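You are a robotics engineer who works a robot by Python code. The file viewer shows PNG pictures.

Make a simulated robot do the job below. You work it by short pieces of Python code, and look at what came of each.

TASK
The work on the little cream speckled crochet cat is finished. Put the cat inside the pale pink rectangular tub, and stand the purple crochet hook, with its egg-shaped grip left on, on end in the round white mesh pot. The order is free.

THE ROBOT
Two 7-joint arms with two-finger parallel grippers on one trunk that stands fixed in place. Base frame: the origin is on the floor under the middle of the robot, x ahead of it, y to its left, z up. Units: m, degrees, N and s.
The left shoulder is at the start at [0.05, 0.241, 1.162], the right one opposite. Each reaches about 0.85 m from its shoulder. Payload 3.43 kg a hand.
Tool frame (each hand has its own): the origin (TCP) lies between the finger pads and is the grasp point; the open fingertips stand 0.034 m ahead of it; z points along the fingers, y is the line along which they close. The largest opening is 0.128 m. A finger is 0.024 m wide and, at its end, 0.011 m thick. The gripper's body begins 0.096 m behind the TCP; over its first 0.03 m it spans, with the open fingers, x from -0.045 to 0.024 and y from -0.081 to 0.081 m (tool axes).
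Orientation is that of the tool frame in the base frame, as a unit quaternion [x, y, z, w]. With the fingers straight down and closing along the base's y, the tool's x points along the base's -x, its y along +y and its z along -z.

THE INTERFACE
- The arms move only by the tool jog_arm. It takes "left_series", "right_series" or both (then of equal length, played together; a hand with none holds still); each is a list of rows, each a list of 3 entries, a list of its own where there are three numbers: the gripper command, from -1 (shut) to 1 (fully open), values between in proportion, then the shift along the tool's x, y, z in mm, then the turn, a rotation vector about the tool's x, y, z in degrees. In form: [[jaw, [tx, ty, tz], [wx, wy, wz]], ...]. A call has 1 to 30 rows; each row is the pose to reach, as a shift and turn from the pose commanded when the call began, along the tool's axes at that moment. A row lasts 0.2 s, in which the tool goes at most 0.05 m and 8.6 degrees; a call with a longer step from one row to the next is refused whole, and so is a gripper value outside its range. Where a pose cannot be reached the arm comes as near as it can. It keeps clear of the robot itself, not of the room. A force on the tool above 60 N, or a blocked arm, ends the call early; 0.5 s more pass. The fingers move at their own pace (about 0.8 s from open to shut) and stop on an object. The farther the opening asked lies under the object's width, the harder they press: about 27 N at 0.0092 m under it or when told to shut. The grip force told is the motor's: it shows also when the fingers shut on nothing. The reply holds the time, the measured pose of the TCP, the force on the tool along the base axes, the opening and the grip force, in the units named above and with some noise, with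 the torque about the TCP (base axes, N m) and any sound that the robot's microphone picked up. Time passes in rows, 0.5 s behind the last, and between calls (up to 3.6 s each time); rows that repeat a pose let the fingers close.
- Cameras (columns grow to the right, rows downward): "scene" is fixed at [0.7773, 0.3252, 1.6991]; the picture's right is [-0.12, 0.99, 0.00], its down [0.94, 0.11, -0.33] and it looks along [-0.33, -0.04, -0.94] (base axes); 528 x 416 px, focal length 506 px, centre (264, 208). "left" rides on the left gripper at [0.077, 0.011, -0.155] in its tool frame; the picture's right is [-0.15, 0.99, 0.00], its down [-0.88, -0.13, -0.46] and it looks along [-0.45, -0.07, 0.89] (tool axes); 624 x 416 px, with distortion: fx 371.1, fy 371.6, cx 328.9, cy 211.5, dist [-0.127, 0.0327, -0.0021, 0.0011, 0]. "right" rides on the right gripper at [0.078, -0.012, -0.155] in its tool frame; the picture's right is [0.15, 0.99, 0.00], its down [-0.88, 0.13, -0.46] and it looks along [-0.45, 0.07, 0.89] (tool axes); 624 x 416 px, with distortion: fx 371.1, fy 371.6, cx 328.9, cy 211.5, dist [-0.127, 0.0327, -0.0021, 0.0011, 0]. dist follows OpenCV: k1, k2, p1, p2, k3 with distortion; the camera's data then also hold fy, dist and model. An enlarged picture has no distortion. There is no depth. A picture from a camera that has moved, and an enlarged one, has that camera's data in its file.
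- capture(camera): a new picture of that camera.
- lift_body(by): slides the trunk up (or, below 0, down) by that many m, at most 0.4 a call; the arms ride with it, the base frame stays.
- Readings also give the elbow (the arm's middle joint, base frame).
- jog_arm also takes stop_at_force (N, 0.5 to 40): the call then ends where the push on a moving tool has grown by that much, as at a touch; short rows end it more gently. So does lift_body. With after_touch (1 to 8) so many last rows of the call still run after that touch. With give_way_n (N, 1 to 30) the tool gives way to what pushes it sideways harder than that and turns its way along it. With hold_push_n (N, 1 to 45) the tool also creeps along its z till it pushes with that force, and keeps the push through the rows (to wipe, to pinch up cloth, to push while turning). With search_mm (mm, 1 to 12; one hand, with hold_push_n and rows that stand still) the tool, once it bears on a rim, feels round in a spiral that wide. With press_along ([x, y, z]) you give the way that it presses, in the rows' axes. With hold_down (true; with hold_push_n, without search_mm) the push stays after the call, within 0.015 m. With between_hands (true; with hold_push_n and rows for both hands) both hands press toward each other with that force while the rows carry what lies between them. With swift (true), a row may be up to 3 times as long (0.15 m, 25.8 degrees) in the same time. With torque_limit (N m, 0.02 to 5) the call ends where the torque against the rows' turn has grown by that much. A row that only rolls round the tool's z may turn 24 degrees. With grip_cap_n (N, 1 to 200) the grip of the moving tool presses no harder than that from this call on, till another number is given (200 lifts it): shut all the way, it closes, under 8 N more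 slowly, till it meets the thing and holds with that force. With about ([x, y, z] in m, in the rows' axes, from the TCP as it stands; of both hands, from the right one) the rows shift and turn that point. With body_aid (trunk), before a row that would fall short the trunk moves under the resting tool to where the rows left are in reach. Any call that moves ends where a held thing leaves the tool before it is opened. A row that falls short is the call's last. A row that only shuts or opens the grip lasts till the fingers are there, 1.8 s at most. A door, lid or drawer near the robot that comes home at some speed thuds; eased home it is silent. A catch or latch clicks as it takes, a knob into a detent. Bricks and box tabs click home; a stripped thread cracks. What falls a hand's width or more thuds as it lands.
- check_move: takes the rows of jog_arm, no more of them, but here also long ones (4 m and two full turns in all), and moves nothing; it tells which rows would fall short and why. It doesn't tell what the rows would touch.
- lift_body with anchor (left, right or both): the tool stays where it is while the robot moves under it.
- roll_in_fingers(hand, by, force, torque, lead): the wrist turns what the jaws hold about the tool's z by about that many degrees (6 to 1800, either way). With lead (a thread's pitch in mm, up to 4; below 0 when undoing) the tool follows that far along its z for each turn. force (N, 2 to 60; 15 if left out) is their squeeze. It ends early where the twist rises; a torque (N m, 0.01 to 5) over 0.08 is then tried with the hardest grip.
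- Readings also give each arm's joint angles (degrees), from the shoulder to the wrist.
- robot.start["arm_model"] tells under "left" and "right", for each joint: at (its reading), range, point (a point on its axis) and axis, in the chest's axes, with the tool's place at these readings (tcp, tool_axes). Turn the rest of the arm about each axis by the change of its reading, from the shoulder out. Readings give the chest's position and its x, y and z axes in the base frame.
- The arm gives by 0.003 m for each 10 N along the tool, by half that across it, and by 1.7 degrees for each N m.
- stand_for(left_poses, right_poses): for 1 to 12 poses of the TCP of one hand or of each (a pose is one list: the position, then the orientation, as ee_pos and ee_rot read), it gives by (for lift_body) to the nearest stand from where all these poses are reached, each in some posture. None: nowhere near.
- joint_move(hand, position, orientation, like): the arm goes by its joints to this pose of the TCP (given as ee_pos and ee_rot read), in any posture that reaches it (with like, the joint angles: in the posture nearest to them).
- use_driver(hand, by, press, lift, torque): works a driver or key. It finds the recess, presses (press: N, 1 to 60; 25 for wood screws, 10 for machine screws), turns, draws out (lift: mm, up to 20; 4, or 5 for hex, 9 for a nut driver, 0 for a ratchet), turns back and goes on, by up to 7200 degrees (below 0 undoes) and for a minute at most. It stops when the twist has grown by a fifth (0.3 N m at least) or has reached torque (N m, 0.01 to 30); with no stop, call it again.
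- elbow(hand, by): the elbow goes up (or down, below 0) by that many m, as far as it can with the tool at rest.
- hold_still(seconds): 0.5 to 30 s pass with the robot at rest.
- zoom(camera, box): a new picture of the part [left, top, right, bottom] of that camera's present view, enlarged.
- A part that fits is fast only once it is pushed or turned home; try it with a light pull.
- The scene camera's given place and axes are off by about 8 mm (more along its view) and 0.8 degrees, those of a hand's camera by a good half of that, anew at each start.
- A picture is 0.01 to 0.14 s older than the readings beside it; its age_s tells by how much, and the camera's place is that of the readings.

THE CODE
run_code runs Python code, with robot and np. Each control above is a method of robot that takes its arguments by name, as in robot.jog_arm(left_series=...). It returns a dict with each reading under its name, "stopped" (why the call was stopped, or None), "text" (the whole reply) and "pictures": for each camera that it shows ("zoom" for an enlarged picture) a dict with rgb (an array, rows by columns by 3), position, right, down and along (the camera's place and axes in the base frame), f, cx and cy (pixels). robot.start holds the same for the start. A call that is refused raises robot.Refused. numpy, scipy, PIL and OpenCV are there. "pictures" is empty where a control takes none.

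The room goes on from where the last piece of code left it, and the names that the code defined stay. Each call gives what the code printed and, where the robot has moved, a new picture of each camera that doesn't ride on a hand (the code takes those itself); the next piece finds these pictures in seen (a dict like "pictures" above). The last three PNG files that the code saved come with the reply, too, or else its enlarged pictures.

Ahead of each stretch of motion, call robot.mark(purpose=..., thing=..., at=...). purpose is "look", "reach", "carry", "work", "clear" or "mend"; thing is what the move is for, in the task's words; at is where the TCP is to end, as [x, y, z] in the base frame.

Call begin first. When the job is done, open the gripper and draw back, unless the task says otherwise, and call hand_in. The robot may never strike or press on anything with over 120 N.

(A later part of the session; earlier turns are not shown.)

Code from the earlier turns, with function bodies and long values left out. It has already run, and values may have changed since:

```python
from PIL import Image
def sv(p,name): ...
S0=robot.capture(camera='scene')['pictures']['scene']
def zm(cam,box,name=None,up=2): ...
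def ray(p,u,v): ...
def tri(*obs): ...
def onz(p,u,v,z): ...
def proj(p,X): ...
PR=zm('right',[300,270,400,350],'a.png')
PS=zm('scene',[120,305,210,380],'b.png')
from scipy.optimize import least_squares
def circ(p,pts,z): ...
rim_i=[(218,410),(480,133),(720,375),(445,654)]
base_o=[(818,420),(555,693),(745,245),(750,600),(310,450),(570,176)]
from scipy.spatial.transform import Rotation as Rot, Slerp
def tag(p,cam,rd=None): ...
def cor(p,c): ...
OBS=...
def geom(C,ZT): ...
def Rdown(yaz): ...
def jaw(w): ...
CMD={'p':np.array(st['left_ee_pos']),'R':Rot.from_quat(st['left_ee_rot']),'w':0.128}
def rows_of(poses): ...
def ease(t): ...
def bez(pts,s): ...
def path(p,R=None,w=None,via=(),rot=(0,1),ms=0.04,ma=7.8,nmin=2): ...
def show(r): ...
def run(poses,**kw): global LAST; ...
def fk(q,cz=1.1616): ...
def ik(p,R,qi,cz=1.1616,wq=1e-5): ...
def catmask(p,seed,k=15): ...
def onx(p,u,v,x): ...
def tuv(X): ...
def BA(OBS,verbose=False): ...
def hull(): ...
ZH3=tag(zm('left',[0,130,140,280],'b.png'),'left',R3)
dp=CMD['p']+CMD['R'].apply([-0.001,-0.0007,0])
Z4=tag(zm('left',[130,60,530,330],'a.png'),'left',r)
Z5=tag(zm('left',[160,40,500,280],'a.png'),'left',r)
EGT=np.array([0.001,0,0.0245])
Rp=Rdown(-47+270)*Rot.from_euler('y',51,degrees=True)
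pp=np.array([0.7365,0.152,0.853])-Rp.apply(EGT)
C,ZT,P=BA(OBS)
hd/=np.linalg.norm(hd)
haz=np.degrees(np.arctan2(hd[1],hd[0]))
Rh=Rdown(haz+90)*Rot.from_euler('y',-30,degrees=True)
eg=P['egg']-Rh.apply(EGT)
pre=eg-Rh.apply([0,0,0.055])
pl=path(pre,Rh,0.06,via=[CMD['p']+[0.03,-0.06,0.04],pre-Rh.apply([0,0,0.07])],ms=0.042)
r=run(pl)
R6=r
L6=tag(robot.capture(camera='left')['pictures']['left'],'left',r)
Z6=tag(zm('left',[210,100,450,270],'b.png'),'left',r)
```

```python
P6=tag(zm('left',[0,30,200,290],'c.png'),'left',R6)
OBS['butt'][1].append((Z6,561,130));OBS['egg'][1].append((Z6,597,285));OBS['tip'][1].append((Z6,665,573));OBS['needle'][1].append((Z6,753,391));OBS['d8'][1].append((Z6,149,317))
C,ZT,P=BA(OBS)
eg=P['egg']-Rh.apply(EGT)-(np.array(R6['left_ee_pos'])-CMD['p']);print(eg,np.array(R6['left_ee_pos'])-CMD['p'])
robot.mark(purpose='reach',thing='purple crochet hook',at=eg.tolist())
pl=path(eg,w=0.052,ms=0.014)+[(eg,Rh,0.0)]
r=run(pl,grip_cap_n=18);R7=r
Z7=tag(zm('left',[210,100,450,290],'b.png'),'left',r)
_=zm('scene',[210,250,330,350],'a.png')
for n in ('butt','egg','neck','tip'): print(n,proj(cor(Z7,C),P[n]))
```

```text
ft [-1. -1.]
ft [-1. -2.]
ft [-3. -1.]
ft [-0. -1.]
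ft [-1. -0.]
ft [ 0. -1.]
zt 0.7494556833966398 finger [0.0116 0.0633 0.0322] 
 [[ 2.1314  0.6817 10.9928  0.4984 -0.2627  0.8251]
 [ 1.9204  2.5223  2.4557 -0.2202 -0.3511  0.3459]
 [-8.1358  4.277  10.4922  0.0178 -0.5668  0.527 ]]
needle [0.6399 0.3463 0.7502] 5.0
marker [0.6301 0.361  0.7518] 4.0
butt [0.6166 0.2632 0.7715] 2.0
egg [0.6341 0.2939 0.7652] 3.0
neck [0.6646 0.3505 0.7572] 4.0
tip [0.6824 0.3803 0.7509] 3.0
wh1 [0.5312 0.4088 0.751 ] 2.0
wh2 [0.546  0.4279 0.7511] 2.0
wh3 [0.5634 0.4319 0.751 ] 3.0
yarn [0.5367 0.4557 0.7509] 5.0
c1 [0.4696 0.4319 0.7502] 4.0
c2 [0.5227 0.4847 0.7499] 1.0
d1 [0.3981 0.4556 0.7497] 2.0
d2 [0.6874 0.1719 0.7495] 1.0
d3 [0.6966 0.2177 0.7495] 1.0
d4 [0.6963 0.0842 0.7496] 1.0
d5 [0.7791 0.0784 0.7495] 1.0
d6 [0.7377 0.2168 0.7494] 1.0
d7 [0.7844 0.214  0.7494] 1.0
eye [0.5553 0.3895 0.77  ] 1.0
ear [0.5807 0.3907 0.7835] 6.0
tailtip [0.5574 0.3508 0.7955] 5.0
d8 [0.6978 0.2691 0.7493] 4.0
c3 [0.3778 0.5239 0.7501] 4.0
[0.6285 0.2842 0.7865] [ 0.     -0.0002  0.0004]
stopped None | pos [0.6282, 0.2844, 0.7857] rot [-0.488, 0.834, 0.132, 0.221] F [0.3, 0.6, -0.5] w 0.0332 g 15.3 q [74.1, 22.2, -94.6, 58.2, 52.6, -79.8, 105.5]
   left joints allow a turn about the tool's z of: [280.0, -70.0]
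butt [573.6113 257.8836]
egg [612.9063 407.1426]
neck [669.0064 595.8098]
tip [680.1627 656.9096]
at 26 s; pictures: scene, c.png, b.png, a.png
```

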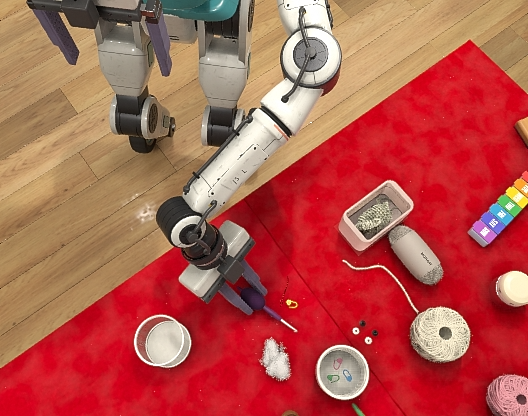

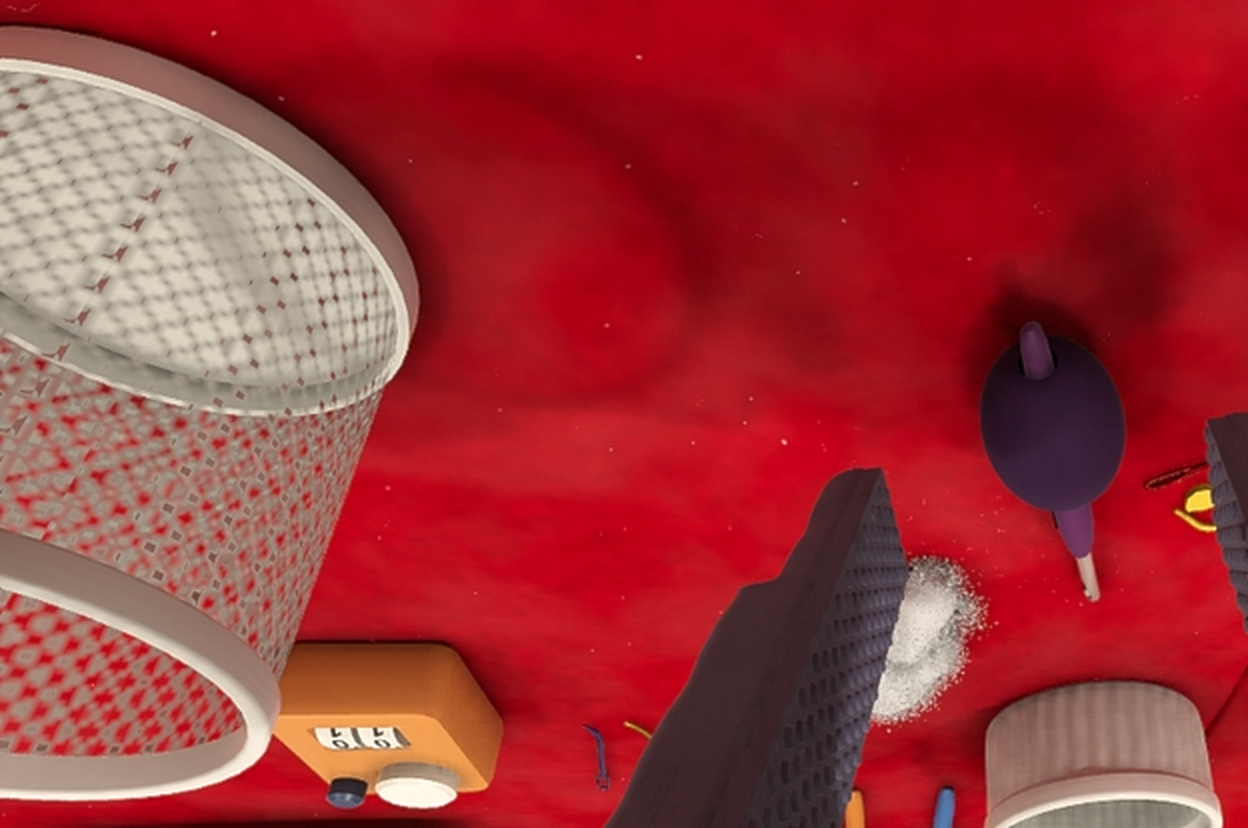

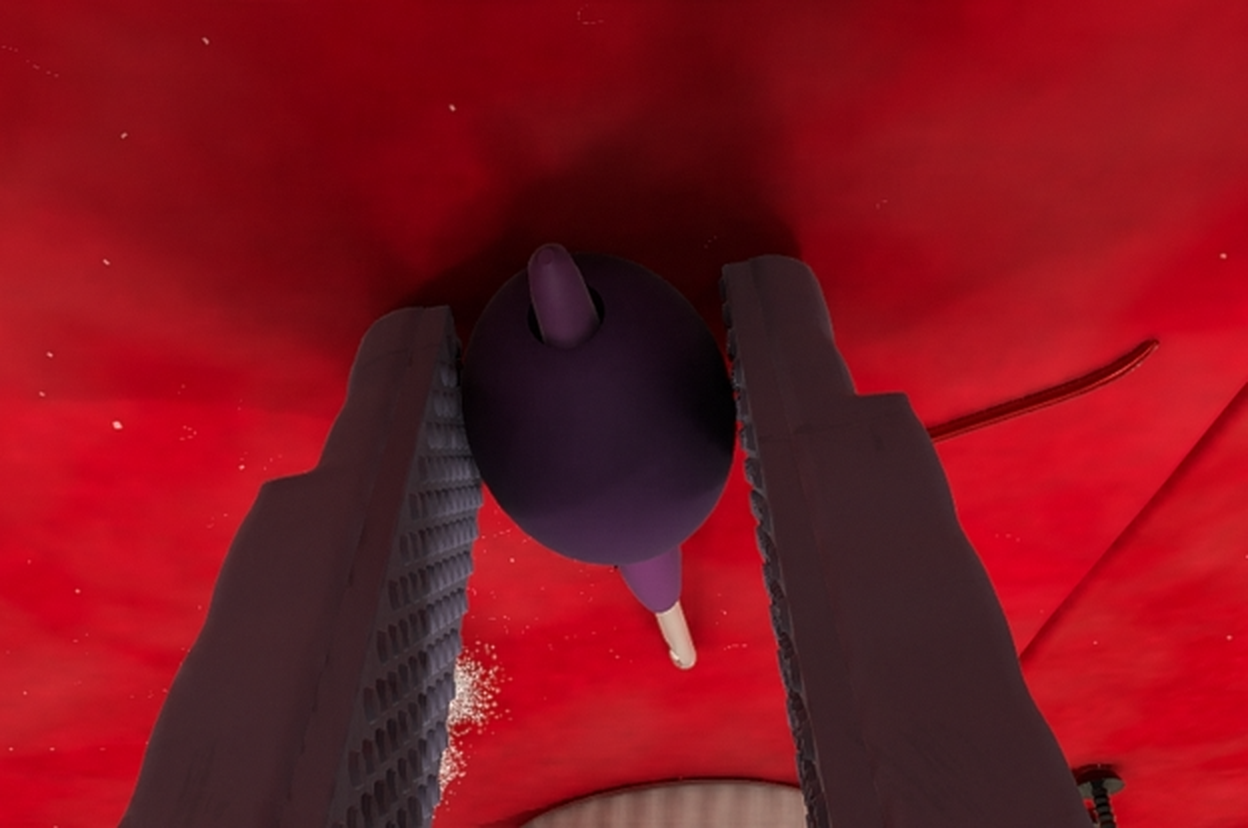

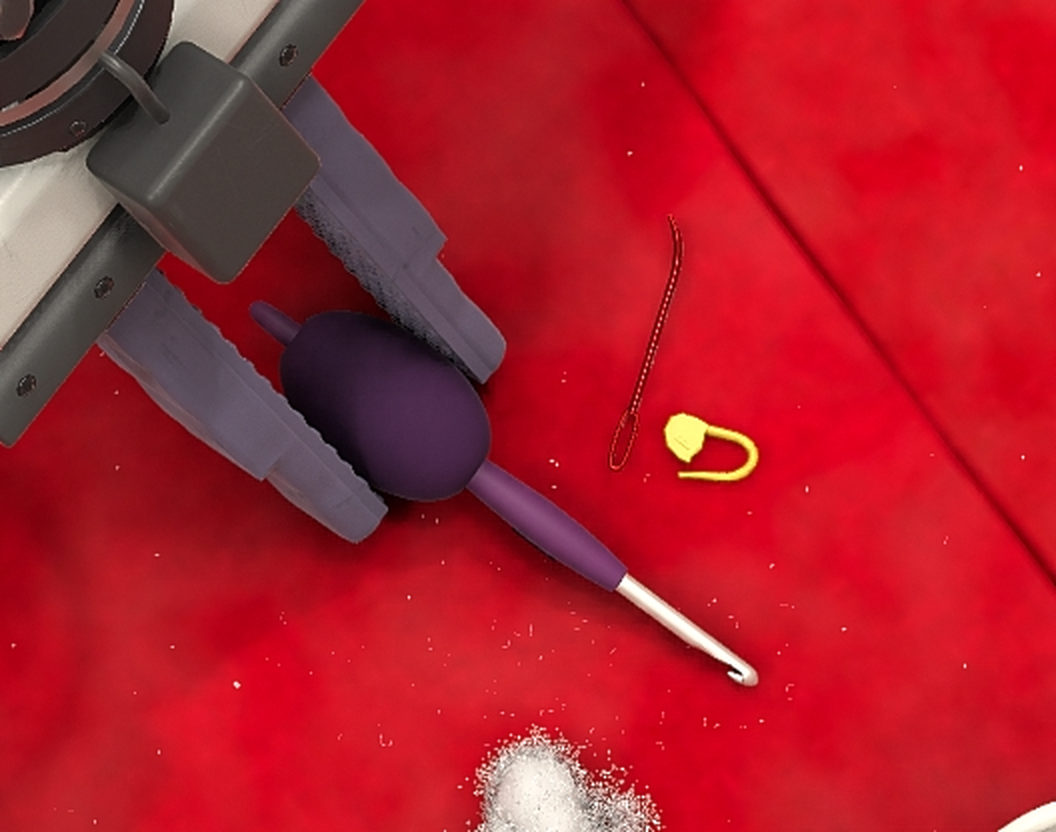

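```python
S7=tag(_,'scene')
Rt=Rot.from_quat(R7['left_ee_rot']);pt=np.array(R7['left_ee_pos'])
z7,s7=cor(Z7,C),cor(S7,C)
HT={}
for n,a,b in [('butt',(548,259),(257,309)),('egg',(599,408),(386,405)),('tip',(683,656),(749,676))]:
    X,e=tri((z7,*a),(s7,*b));HT[n]=Rt.inv().apply(X-pt);print(n,X,e,HT[n])
ht=HT['tip']-HT['butt'];ht/=np.linalg.norm(ht);print(ht)
p6,ps,pr=[cor(p,C) for p in (P6,PS,PR)]
ob=[(ps,a) for a in rim_i]+[(pr,(655,610))]+[(p6,a) for a in [(5,589),(100,622),(200,675)]]
s=least_squares(lambda q:[np.linalg.norm(onz(p,*a,q[2])[:2]-q[:2])-q[3] for p,a in ob],[0.737,0.153,0.846,0.0375]);print('inner',s.x,s.fun)
ob=[(ps,a) for a in [(187,410),(480,108),(260,208),(262,600),(445,677)]]+[(p6,a) for a in [(60,799),(170,792),(240,772)]]+[(pr,(655,595))]
s2=least_squares(lambda q:[np.linalg.norm(onz(p,*a,q[2])[:2]-q[:2])-q[3] for p,a in ob],[0.737,0.153,0.846,0.04]);print('outer',s2.x,s2.fun)
print('base',circ(ps,base_o,ZT+0.008),circ(p6,[(5,60),(200,112),(350,225),(408,330),(370,397),(260,416),(100,380)],ZT+0.009))
Rp=Rdown(-47+270)*Rot.from_euler('y',51,degrees=True)
d=Rp.apply(ht);ax=np.cross(d,[0,0,-1]);Rp=Rot.from_rotvec(ax)*Rp;print(Rp.apply(ht),Rp.apply([0,0,1]))
sl=Slerp([0,1],Rot.concatenate([CMD['R'],Rp]));print(np.degrees((CMD['R'].inv()*Rp).magnitude()))
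for t in np.linspace(0,1,11): print(round(t,1),sl(t).apply(HT['tip']-HT['egg']),sl(t).apply([0,0,1]),sl(t).apply([0,1,0]))
```

```text
butt [0.6187 0.2618 0.7713] [np.float64(0.1), np.float64(0.1)] [ 0.0283 -0.0028  0.0004]
egg [0.6352 0.2931 0.7652] [np.float64(0.3), np.float64(0.3)] [ 0.0007 -0.0019  0.0233]
tip [0.6817 0.381  0.7507] [np.float64(0.5), np.float64(0.5)] [-0.0784  0.0004  0.0853]
[-0.7822  0.0233  0.6226]
inner [0.7361 0.1532 0.8453 0.0375] [ 0.0003  0.0007 -0.0005 -0.0001 -0.0016  0.      0.0004  0.0008]
outer [0.7358 0.1521 0.8464 0.041 ] [ 0.0001  0.0003  0.0008 -0.      0.     -0.0011 -0.      0.0013 -0.0015]
base (array([0.7358, 0.1518, 0.0413]), np.float64(0.00032437435624536187)) (array([0.7359, 0.1546, 0.0404]), np.float64(0.000927673939275328))
[-0. -0. -1.] [ 0.5442 -0.5623 -0.6226]
103.90042550624788
0.0 [ 0.0466  0.0879 -0.0142] [ 0.2445  0.4362 -0.866 ] [-0.8723  0.4889  0.    ]
0.1 [ 0.038   0.0892 -0.0266] [ 0.2235  0.3267 -0.9183] [-0.9163  0.3917 -0.0837]
0.2 [ 0.0297  0.0877 -0.0391] [ 0.215   0.2092 -0.9539] [-0.9481  0.2792 -0.1525]
0.3 [ 0.0219  0.0836 -0.0514] [ 0.2192  0.0875 -0.9717] [-0.9666  0.1551 -0.2041]
0.4 [ 0.0148  0.0769 -0.063 ] [ 0.236  -0.0345 -0.9711] [-0.9713  0.0236 -0.2369]
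0.5 [ 0.0088  0.0679 -0.0736] [ 0.2648 -0.1526 -0.9522] [-0.9619 -0.1111 -0.2497]
0.6 [ 0.0041  0.0569 -0.0828] [ 0.3046 -0.2631 -0.9154] [-0.9389 -0.2445 -0.2422]
0.7 [ 0.0007  0.0442 -0.0903] [ 0.3543 -0.3623 -0.8621] [-0.9029 -0.3723 -0.2146]
0.8 [-0.0013  0.0302 -0.0959] [ 0.4121 -0.447  -0.794 ] [-0.8552 -0.4904 -0.1678]
0.9 [-0.0016  0.0155 -0.0993] [ 0.4761 -0.5144 -0.7133] [-0.7973 -0.5947 -0.1033]
1.0 [-0.0004  0.0005 -0.1005] [ 0.5442 -0.5623 -0.6226] [-0.7311 -0.6819 -0.0233]
at 26 s; pictures: none, as the robot has not moved
```

```python
POT=np.array([0.736,0.153,0.846])
fin=np.array([POT[0],POT[1],ZT+0.0055])-Rp.apply(HT['tip'])
robot.mark(purpose='carry',thing='purple crochet hook',at=fin.tolist())
e0=CMD['p']+CMD['R'].apply(HT['egg']);t0=CMD['p']+CMD['R'].apply(HT['tip'])
pl=[]
for t,h in zip([0.015,0.065,0.135,0.21,0.285,0.36,0.435,0.51,0.58,0.63],[0.004,0.008,0.011,0.013,0.014,0.015,0.016,0.017,0.018,0.019]):
    R=sl(t);e=e0+np.array([0.01,-0.02,0])*t;e[2]=t0[2]+h-R.apply(HT['tip']-HT['egg'])[2]
    pl.append((e-R.apply(HT['egg']),R,0.0))
ck=robot.check_move(left_series=rows_of(pl+[(pl[-1][0]+[0,0,0.12],sl(0.8),0),(fin+[0,0,0.115],Rp,0),(fin,Rp,0)]))['text'];print(ck)
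if ck.startswith('every'):
    r=run(pl);R8=r
    Z8=tag(zm('left',[210,100,450,290],'b.png'),'left',r)
    S8=tag(zm('scene',[200,240,320,340],'a.png'),'scene')
```

```text
every row is in reach
stopped None | pos [0.6329, 0.2875, 0.8762] rot [0.769, -0.599, 0.223, 0.02] F [0.4, 0.2, -0.1] w 0.0331 g 15.2 q [68.7, 44.9, -66.5, 69.0, 83.5, -68.1, 123.2]
   left joints allow a turn about the tool's z of: [290.0, -50.0]
at 28 s; pictures: scene, b.png, a.png
```

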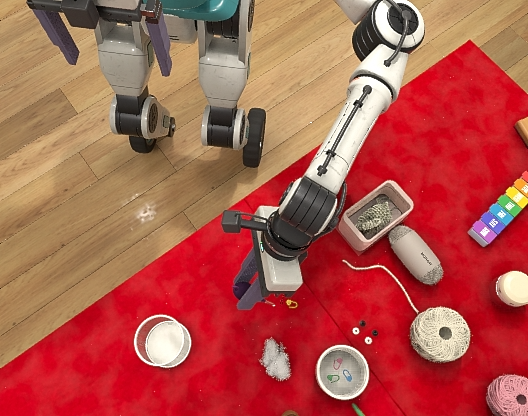

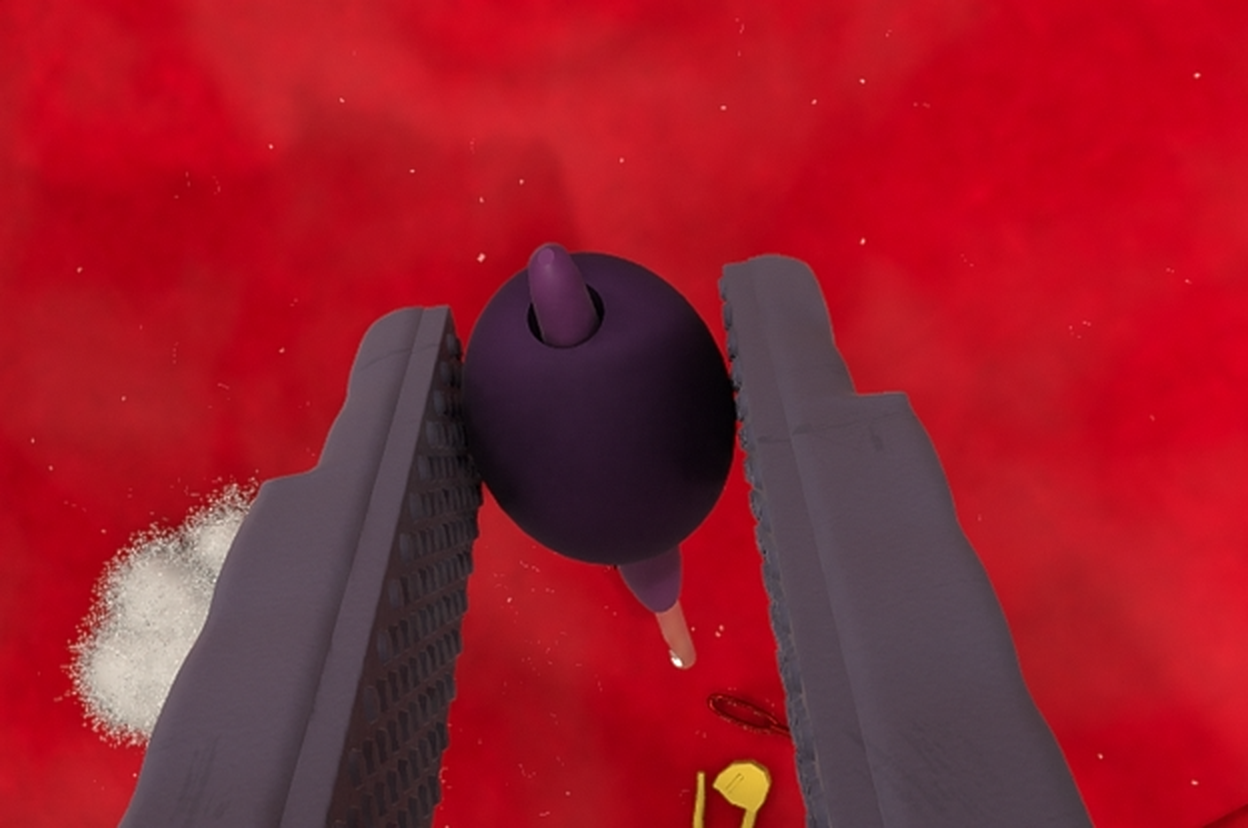

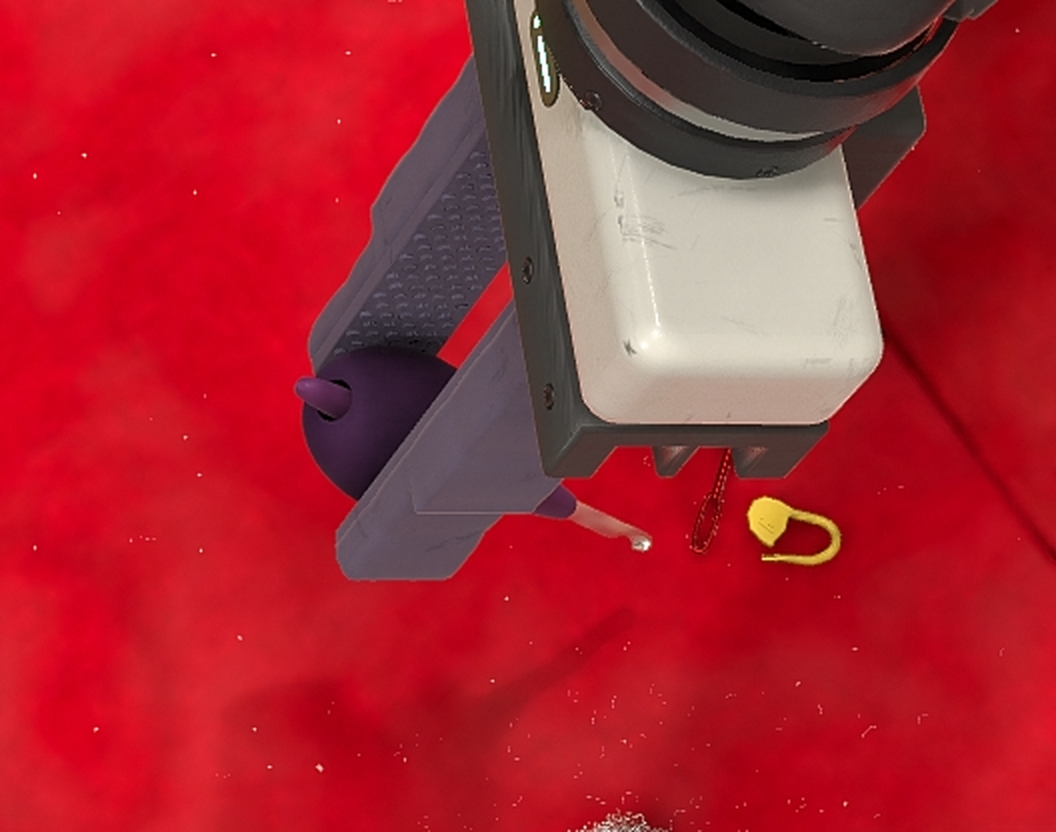

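```python
robot.mark(purpose='carry',thing='purple crochet hook',at=fin.tolist())
mid=fin+[0,0,0.05]
pl=path(mid,Rp,via=[CMD['p']+[0.01,-0.015,0.11],fin+[-0.01,0.015,0.17],fin+[0,0,0.14]],rot=(0,0.55),ms=0.035)
for p,R,w in pl:
    t=p+R.apply(HT['tip']);print(np.round([np.linalg.norm(t[:2]-POT[:2]),t[2]-POT[2]],3),end=' ')
    assert not(0.018<np.linalg.norm(t[:2]-POT[:2])<0.065 and t[2]-POT[2]<0.015)
ck=robot.check_move(left_series=rows_of(pl+[(fin,Rp,0)]))['text'];print(len(pl),ck)
if ck.startswith('every'):
    r=run(pl);R9=r
    Z9=tag(zm('left',[200,120,480,330],'b.png'),'left',r)
    S9=tag(zm('scene',[110,295,220,385],'a.png'),'scene')
```

```text
[ 0.194 -0.06 ] [ 0.178 -0.038] [ 0.152 -0.013] [0.119 0.011] [0.084 0.03 ] [0.052 0.04 ] [0.029 0.04 ] [0.014 0.031] [0.006 0.014] [ 0.002 -0.007] [ 0.    -0.027] [ 0.    -0.041] 12 every row is in reach
stopped None | pos [0.7223, 0.1651, 0.9194] rot [0.825, -0.365, 0.4, 0.163] F [0.7, -0.2, -0.2] w 0.0331 g 15.2 q [66.2, 30.5, -59.3, 56.9, 90.5, -48.2, 142.5]
   left joints allow a turn about the tool's z of: [310.0, -30.0]
at 31 s; pictures: scene, b.png, a.png
```

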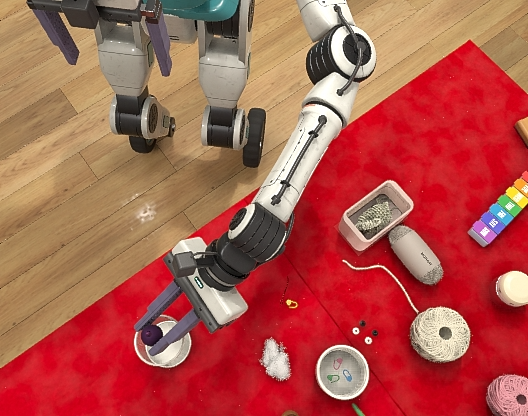

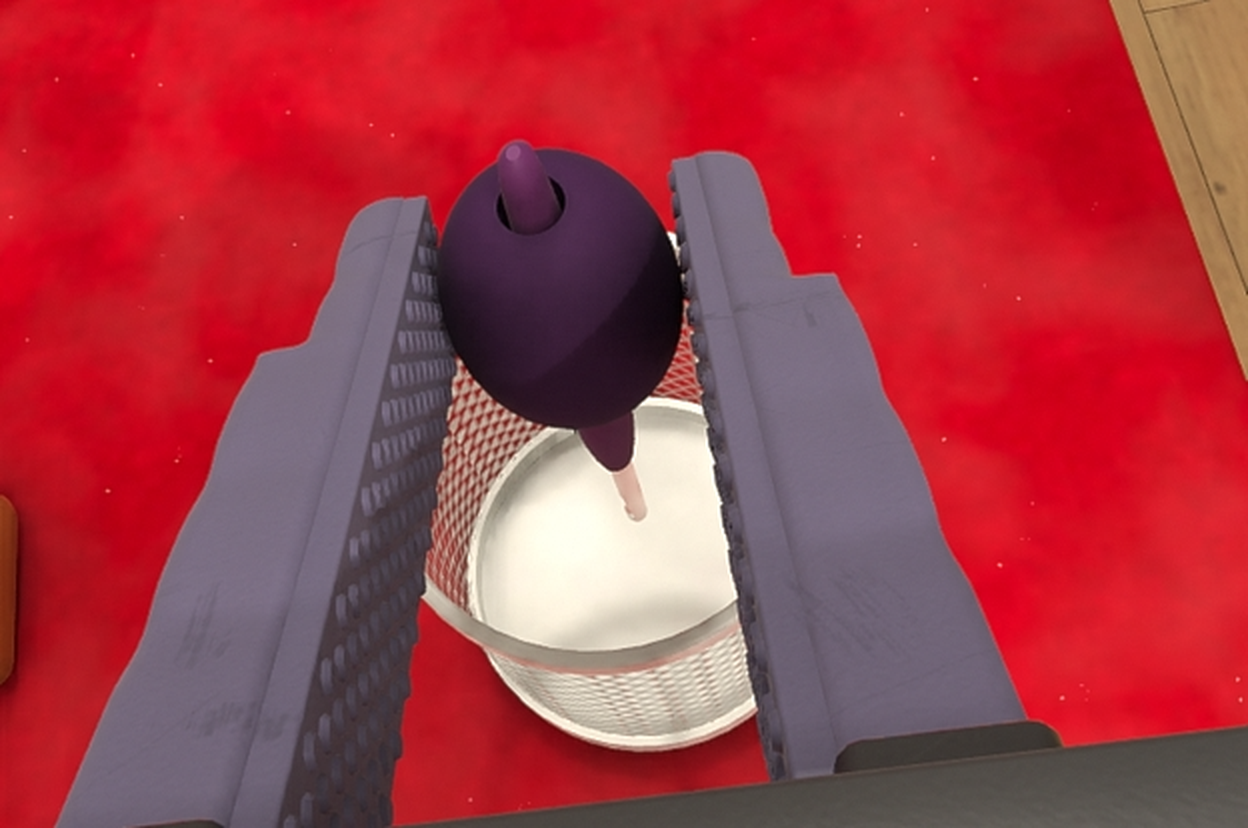

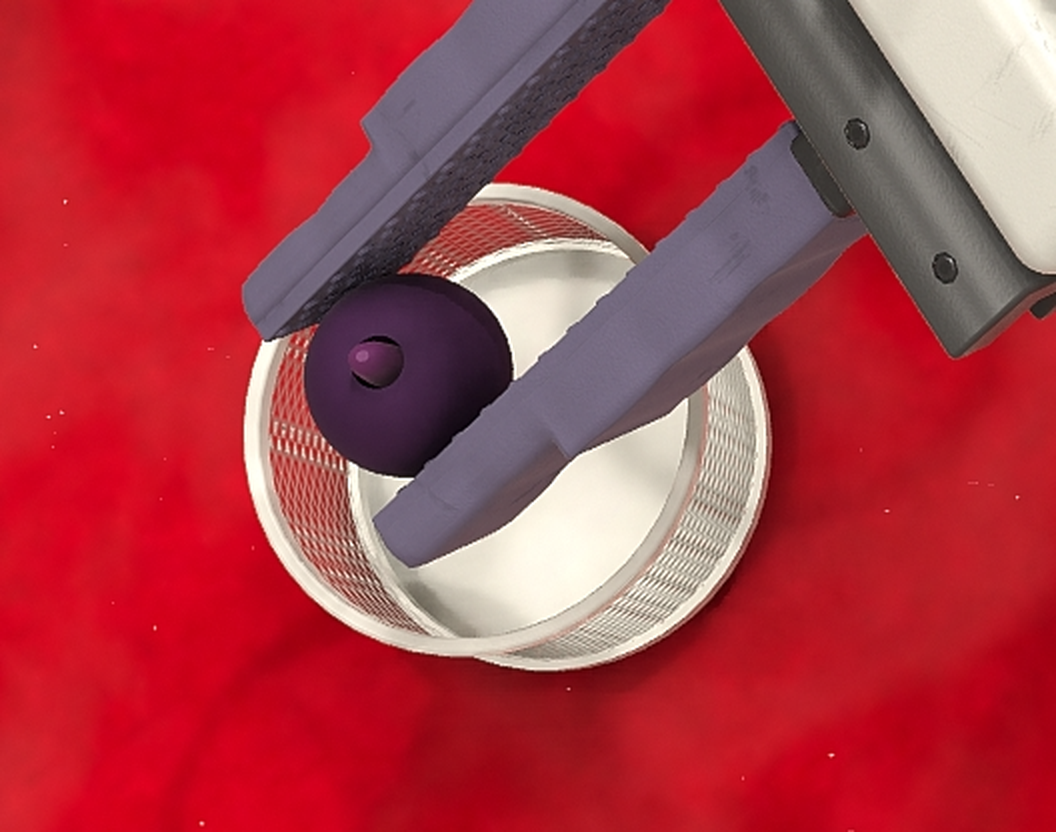

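```python
z9,s9=cor(Z9,C),cor(S9,C)
cb=circ(z9,[(469,570),(520,447),(660,398),(520,697),(640,750),(740,722)],ZT+0.008);print('base',cb)
for z in (0.844,0.846,0.848): print(circ(z9,[(428,580),(490,628),(590,650),(680,635),(735,602)],z))
Rt=Rot.from_quat(R9['left_ee_rot']);pt=np.array(R9['left_ee_pos'])
print('butt',tri((z9,515,153),(s9,362,356)),pt+Rt.apply(HT['butt']),'finger mid',pt+Rt.apply([0,0,0.0233]),'err',pt-CMD['p'])
c=(cb[0][:2]+POT[:2])/2
assert np.linalg.norm(c-POT[:2])<0.002
Rf=Rp*Rot.from_euler('y',-3.5,degrees=True)
away=Rp.apply([0,0,1]);away[2]=0;away/=np.linalg.norm(away)
fin=np.r_[c,0]+0.003*away-Rf.apply([0.0007,-0.0005,0.0233]);fin[2]=ZT+0.0042-Rf.apply(HT['tip'])[2]
print(fin,'tip',fin+Rf.apply(HT['tip']),'egg',fin+Rf.apply(HT['egg']))
robot.mark(purpose='carry',thing='purple crochet hook',at=fin.tolist())
sl2=Slerp([0,1],Rot.concatenate([CMD['R'],Rf]))
pl=[]
for s in [0.1,0.2,0.3,0.4,0.5,0.6,0.7,0.79,0.87,0.93,0.97,1.0]:
    k=min(1,s/0.6);p=CMD['p']+(fin-CMD['p'])*[k,k,s];pl.append((p,sl2(k),0.0))
r=run(pl,stop_at_force=2.5);R10=r
Z10=tag(zm('left',[200,90,480,300],'b.png'),'left',r)
S10=tag(zm('scene',[110,295,220,385],'a.png'),'scene')
```

```text
base (array([0.7388, 0.1519, 0.0417]), np.float64(0.0006580047932720559))
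(array([0.7397, 0.1508, 0.0395]), np.float64(0.000196683973575619))
(array([0.739 , 0.1513, 0.0392]), np.float64(0.00019499422994982696))
(array([0.7384, 0.1517, 0.0388]), np.float64(0.00019330448628106928))
butt (array([0.734 , 0.1522, 0.9433]), [np.float64(0.2), np.float64(0.2)]) [0.7363 0.1534 0.9413] finger mid [0.7349 0.152  0.9048] err [ 0.0002  0.0005 -0.    ]
[0.7267 0.1627 0.869 ] tip [0.7358 0.1563 0.7537] egg [0.7405 0.1513 0.854 ]
stopped stopped in row 12 (left hand): the force on the tool changed by as much as was asked; the commanded pose now lies on the row's line, as far along as the tool got | pos [0.7259, 0.163, 0.8726] rot [0.835, -0.368, 0.38, 0.152] F [0.0, 0.0, 0.6] w 0.0331 g 15.4 q [64.5, 26.1, -59.5, 49.3, 89.5, -47.4, 138.2]
   left joints allow a turn about the tool's z of: [310.0, -30.0]
   stopped in row 12 (left hand): the force on the tool changed by as much as was asked; the commanded pose now lies on the row's line, as far along as the tool got
at 34 s; pictures: scene, b.png, a.png
```

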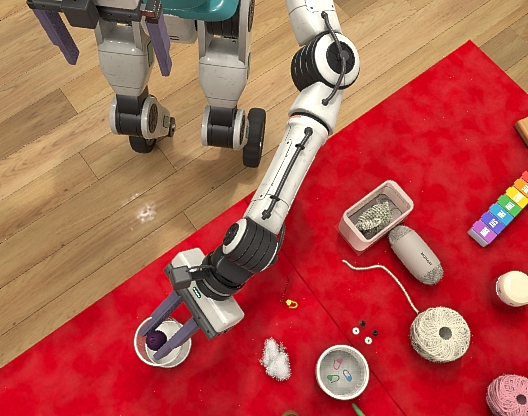

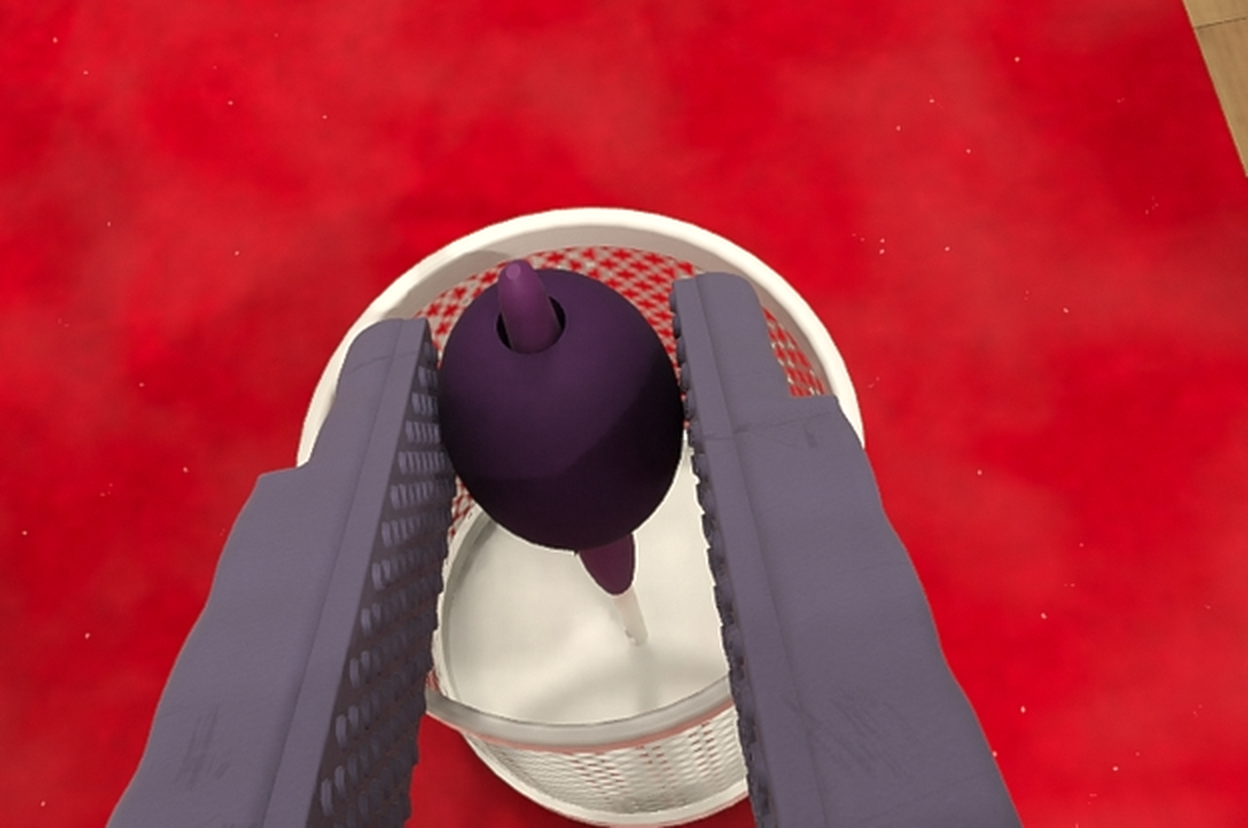

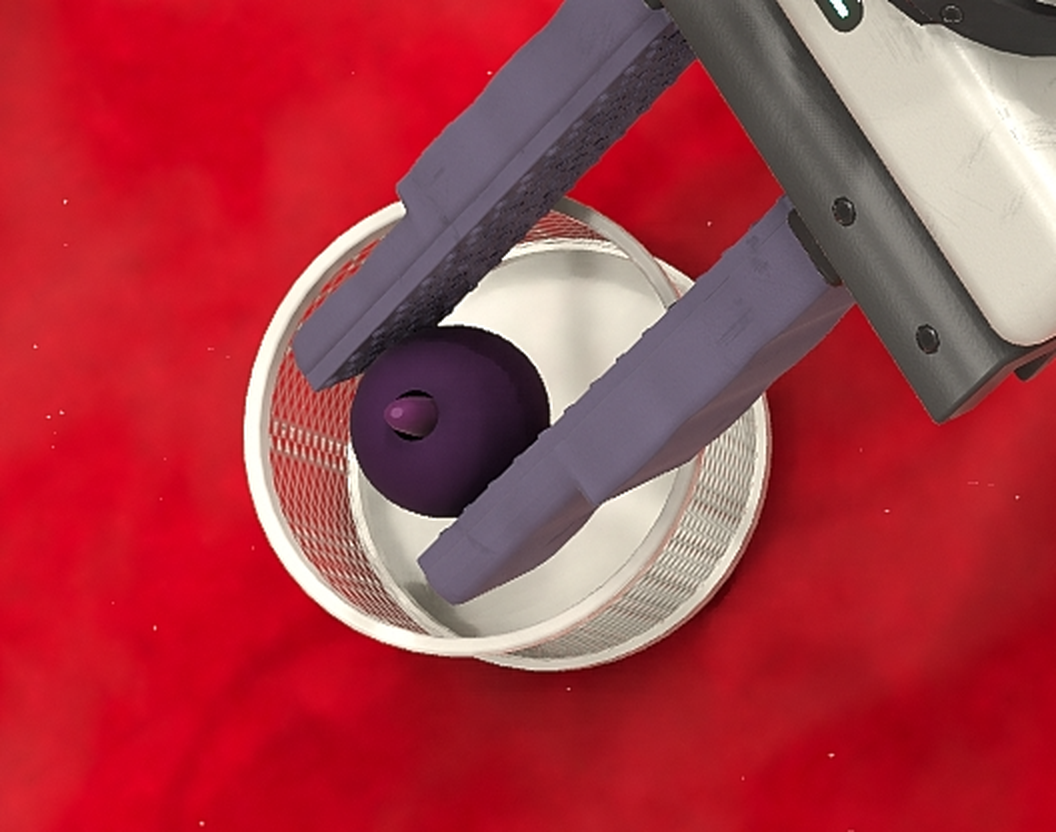

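```python
p0=CMD['p'].copy();Rc=CMD['R']
end=p0-0.085*away+[0,0,0.10]
robot.mark(purpose='clear',thing='purple crochet hook',at=end.tolist())
pl=[(p0,Rc,0.042),(p0-0.001*away+[0,0,0.002],Rc,0.042)]
for s,w in [(0.06,0.042),(0.13,0.042),(0.24,0.042),(0.4,0.06),(0.6,0.08),(0.8,0.10),(0.93,0.12),(1,0.128)]:
    pl.append((p0-0.085*away*s**1.15+[0,0,0.10*s],Rc,w))
r=run(pl);R11=r
Z11=tag(zm('left',[220,60,440,220],'b.png'),'left',r)
S11=tag(zm('scene',[110,295,220,385],'a.png'),'scene')
PR11=tag(zm('right',[300,270,400,350],'c.png'),'right',r)
```

```text
stopped None | pos [0.6682, 0.2235, 0.9731] rot [0.836, -0.367, 0.378, 0.151] F [-0.4, -1.0, 0.1] w 0.1278 g 0.1 q [66.2, 45.1, -56.0, 75.5, 88.8, -56.9, 152.0]
   left joints allow a turn about the tool's z of: [320.0, -20.0]
at 37 s; pictures: scene, b.png, a.png, c.png
```

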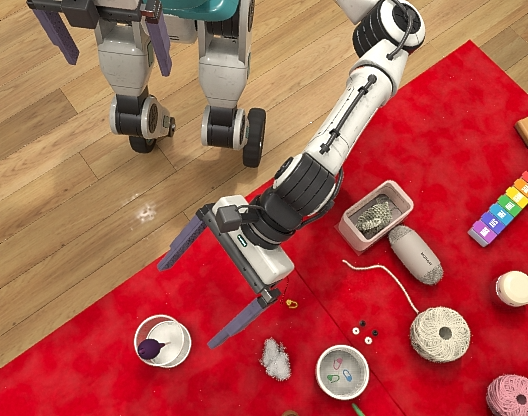

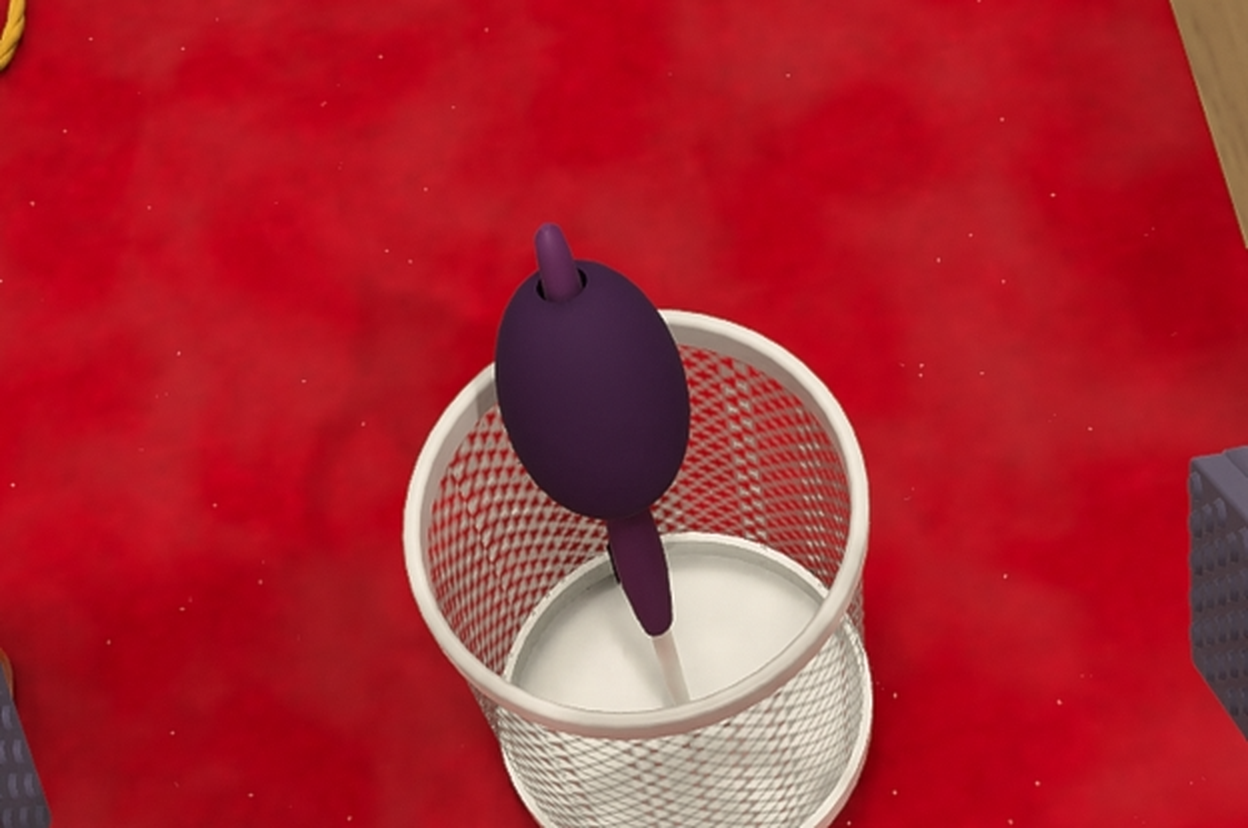

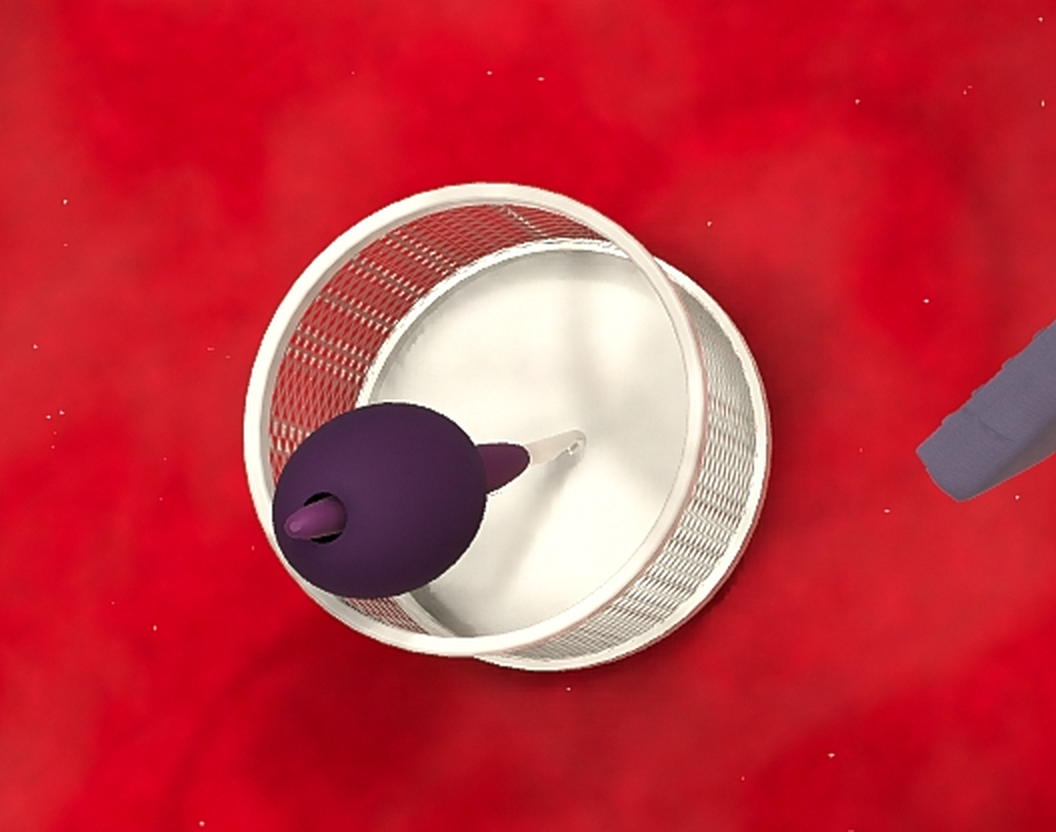

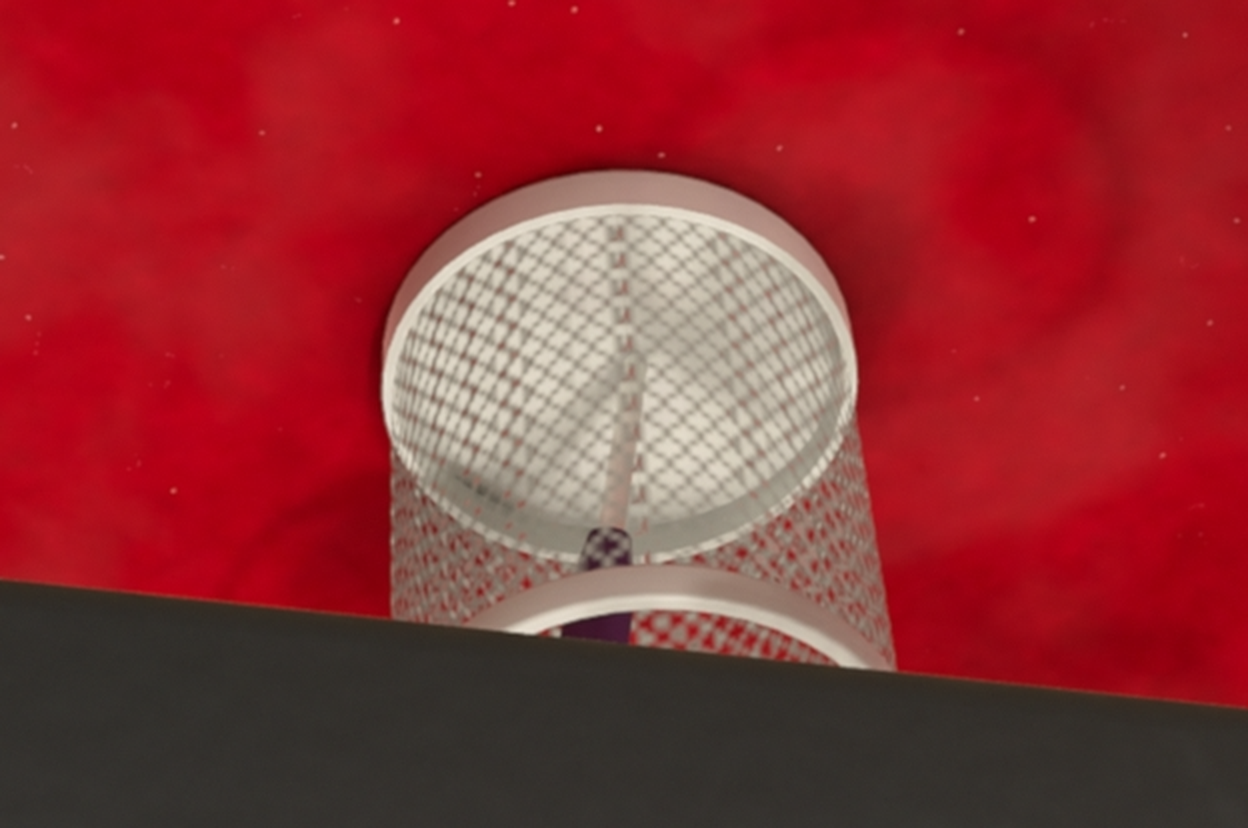

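```python
b,e=tri((cor(Z11,C),548,234),(cor(S11,C),296,525));t=onz(cor(S11,C),577,443,0.757);d=b-t
print(b,e,t,np.linalg.norm(d),'lean',np.degrees(np.arccos(d[2]/np.linalg.norm(d))))
_=zm('scene',[110,295,220,385],'a.png')
_=zm('scene',[328,172,428,258],'b.png')
S1=robot.capture(camera='scene')['pictures']['scene']
Image.fromarray(np.hstack([S0['rgb'],S1['rgb']])).save('c.png')
```

```text
[0.7596 0.1349 0.8893] [np.float64(0.5), np.float64(0.5)] [0.7336 0.1551 0.757 ] 0.13638199074549512 lean 13.992535966557512
at 37 s; pictures: a.png, b.png, c.png
```

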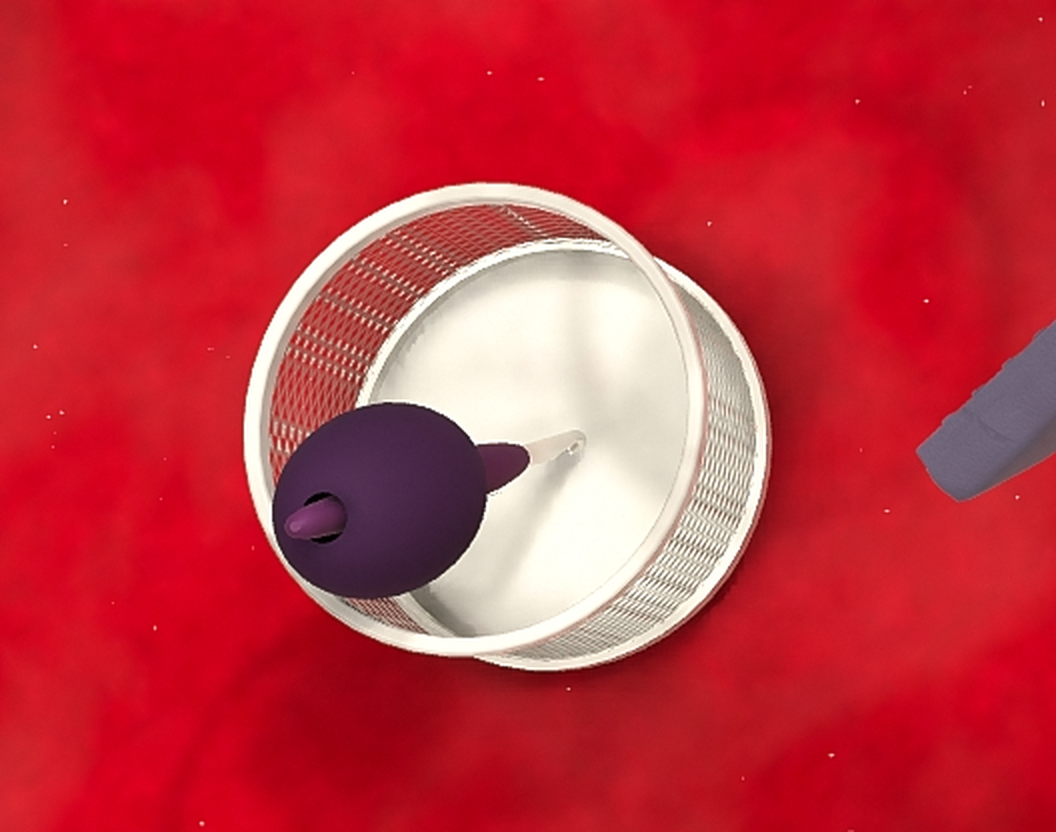

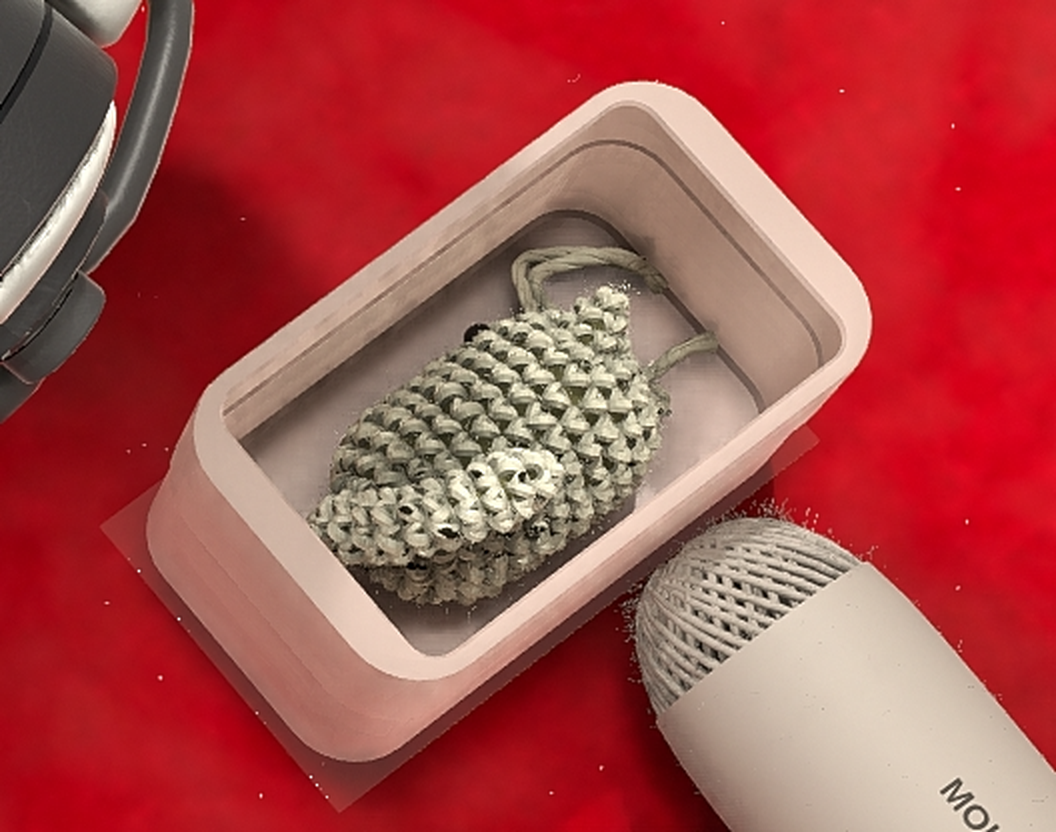

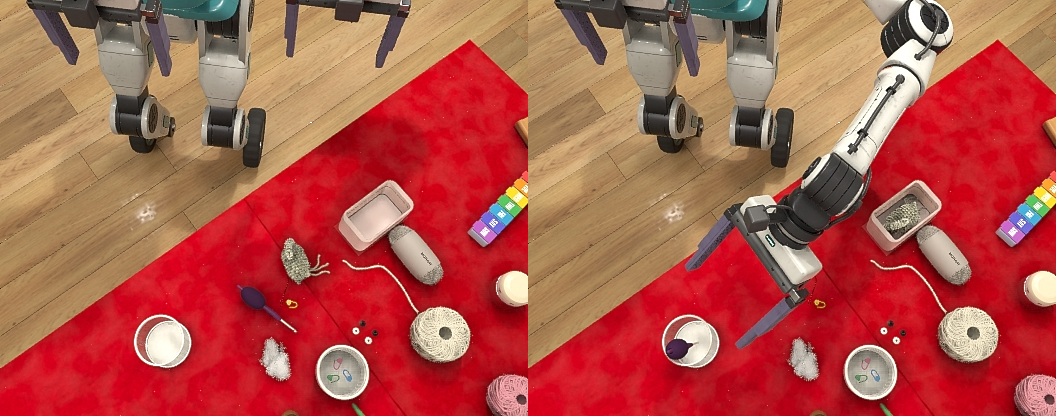

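Request:
hand_in()

```text
Handed in.
```

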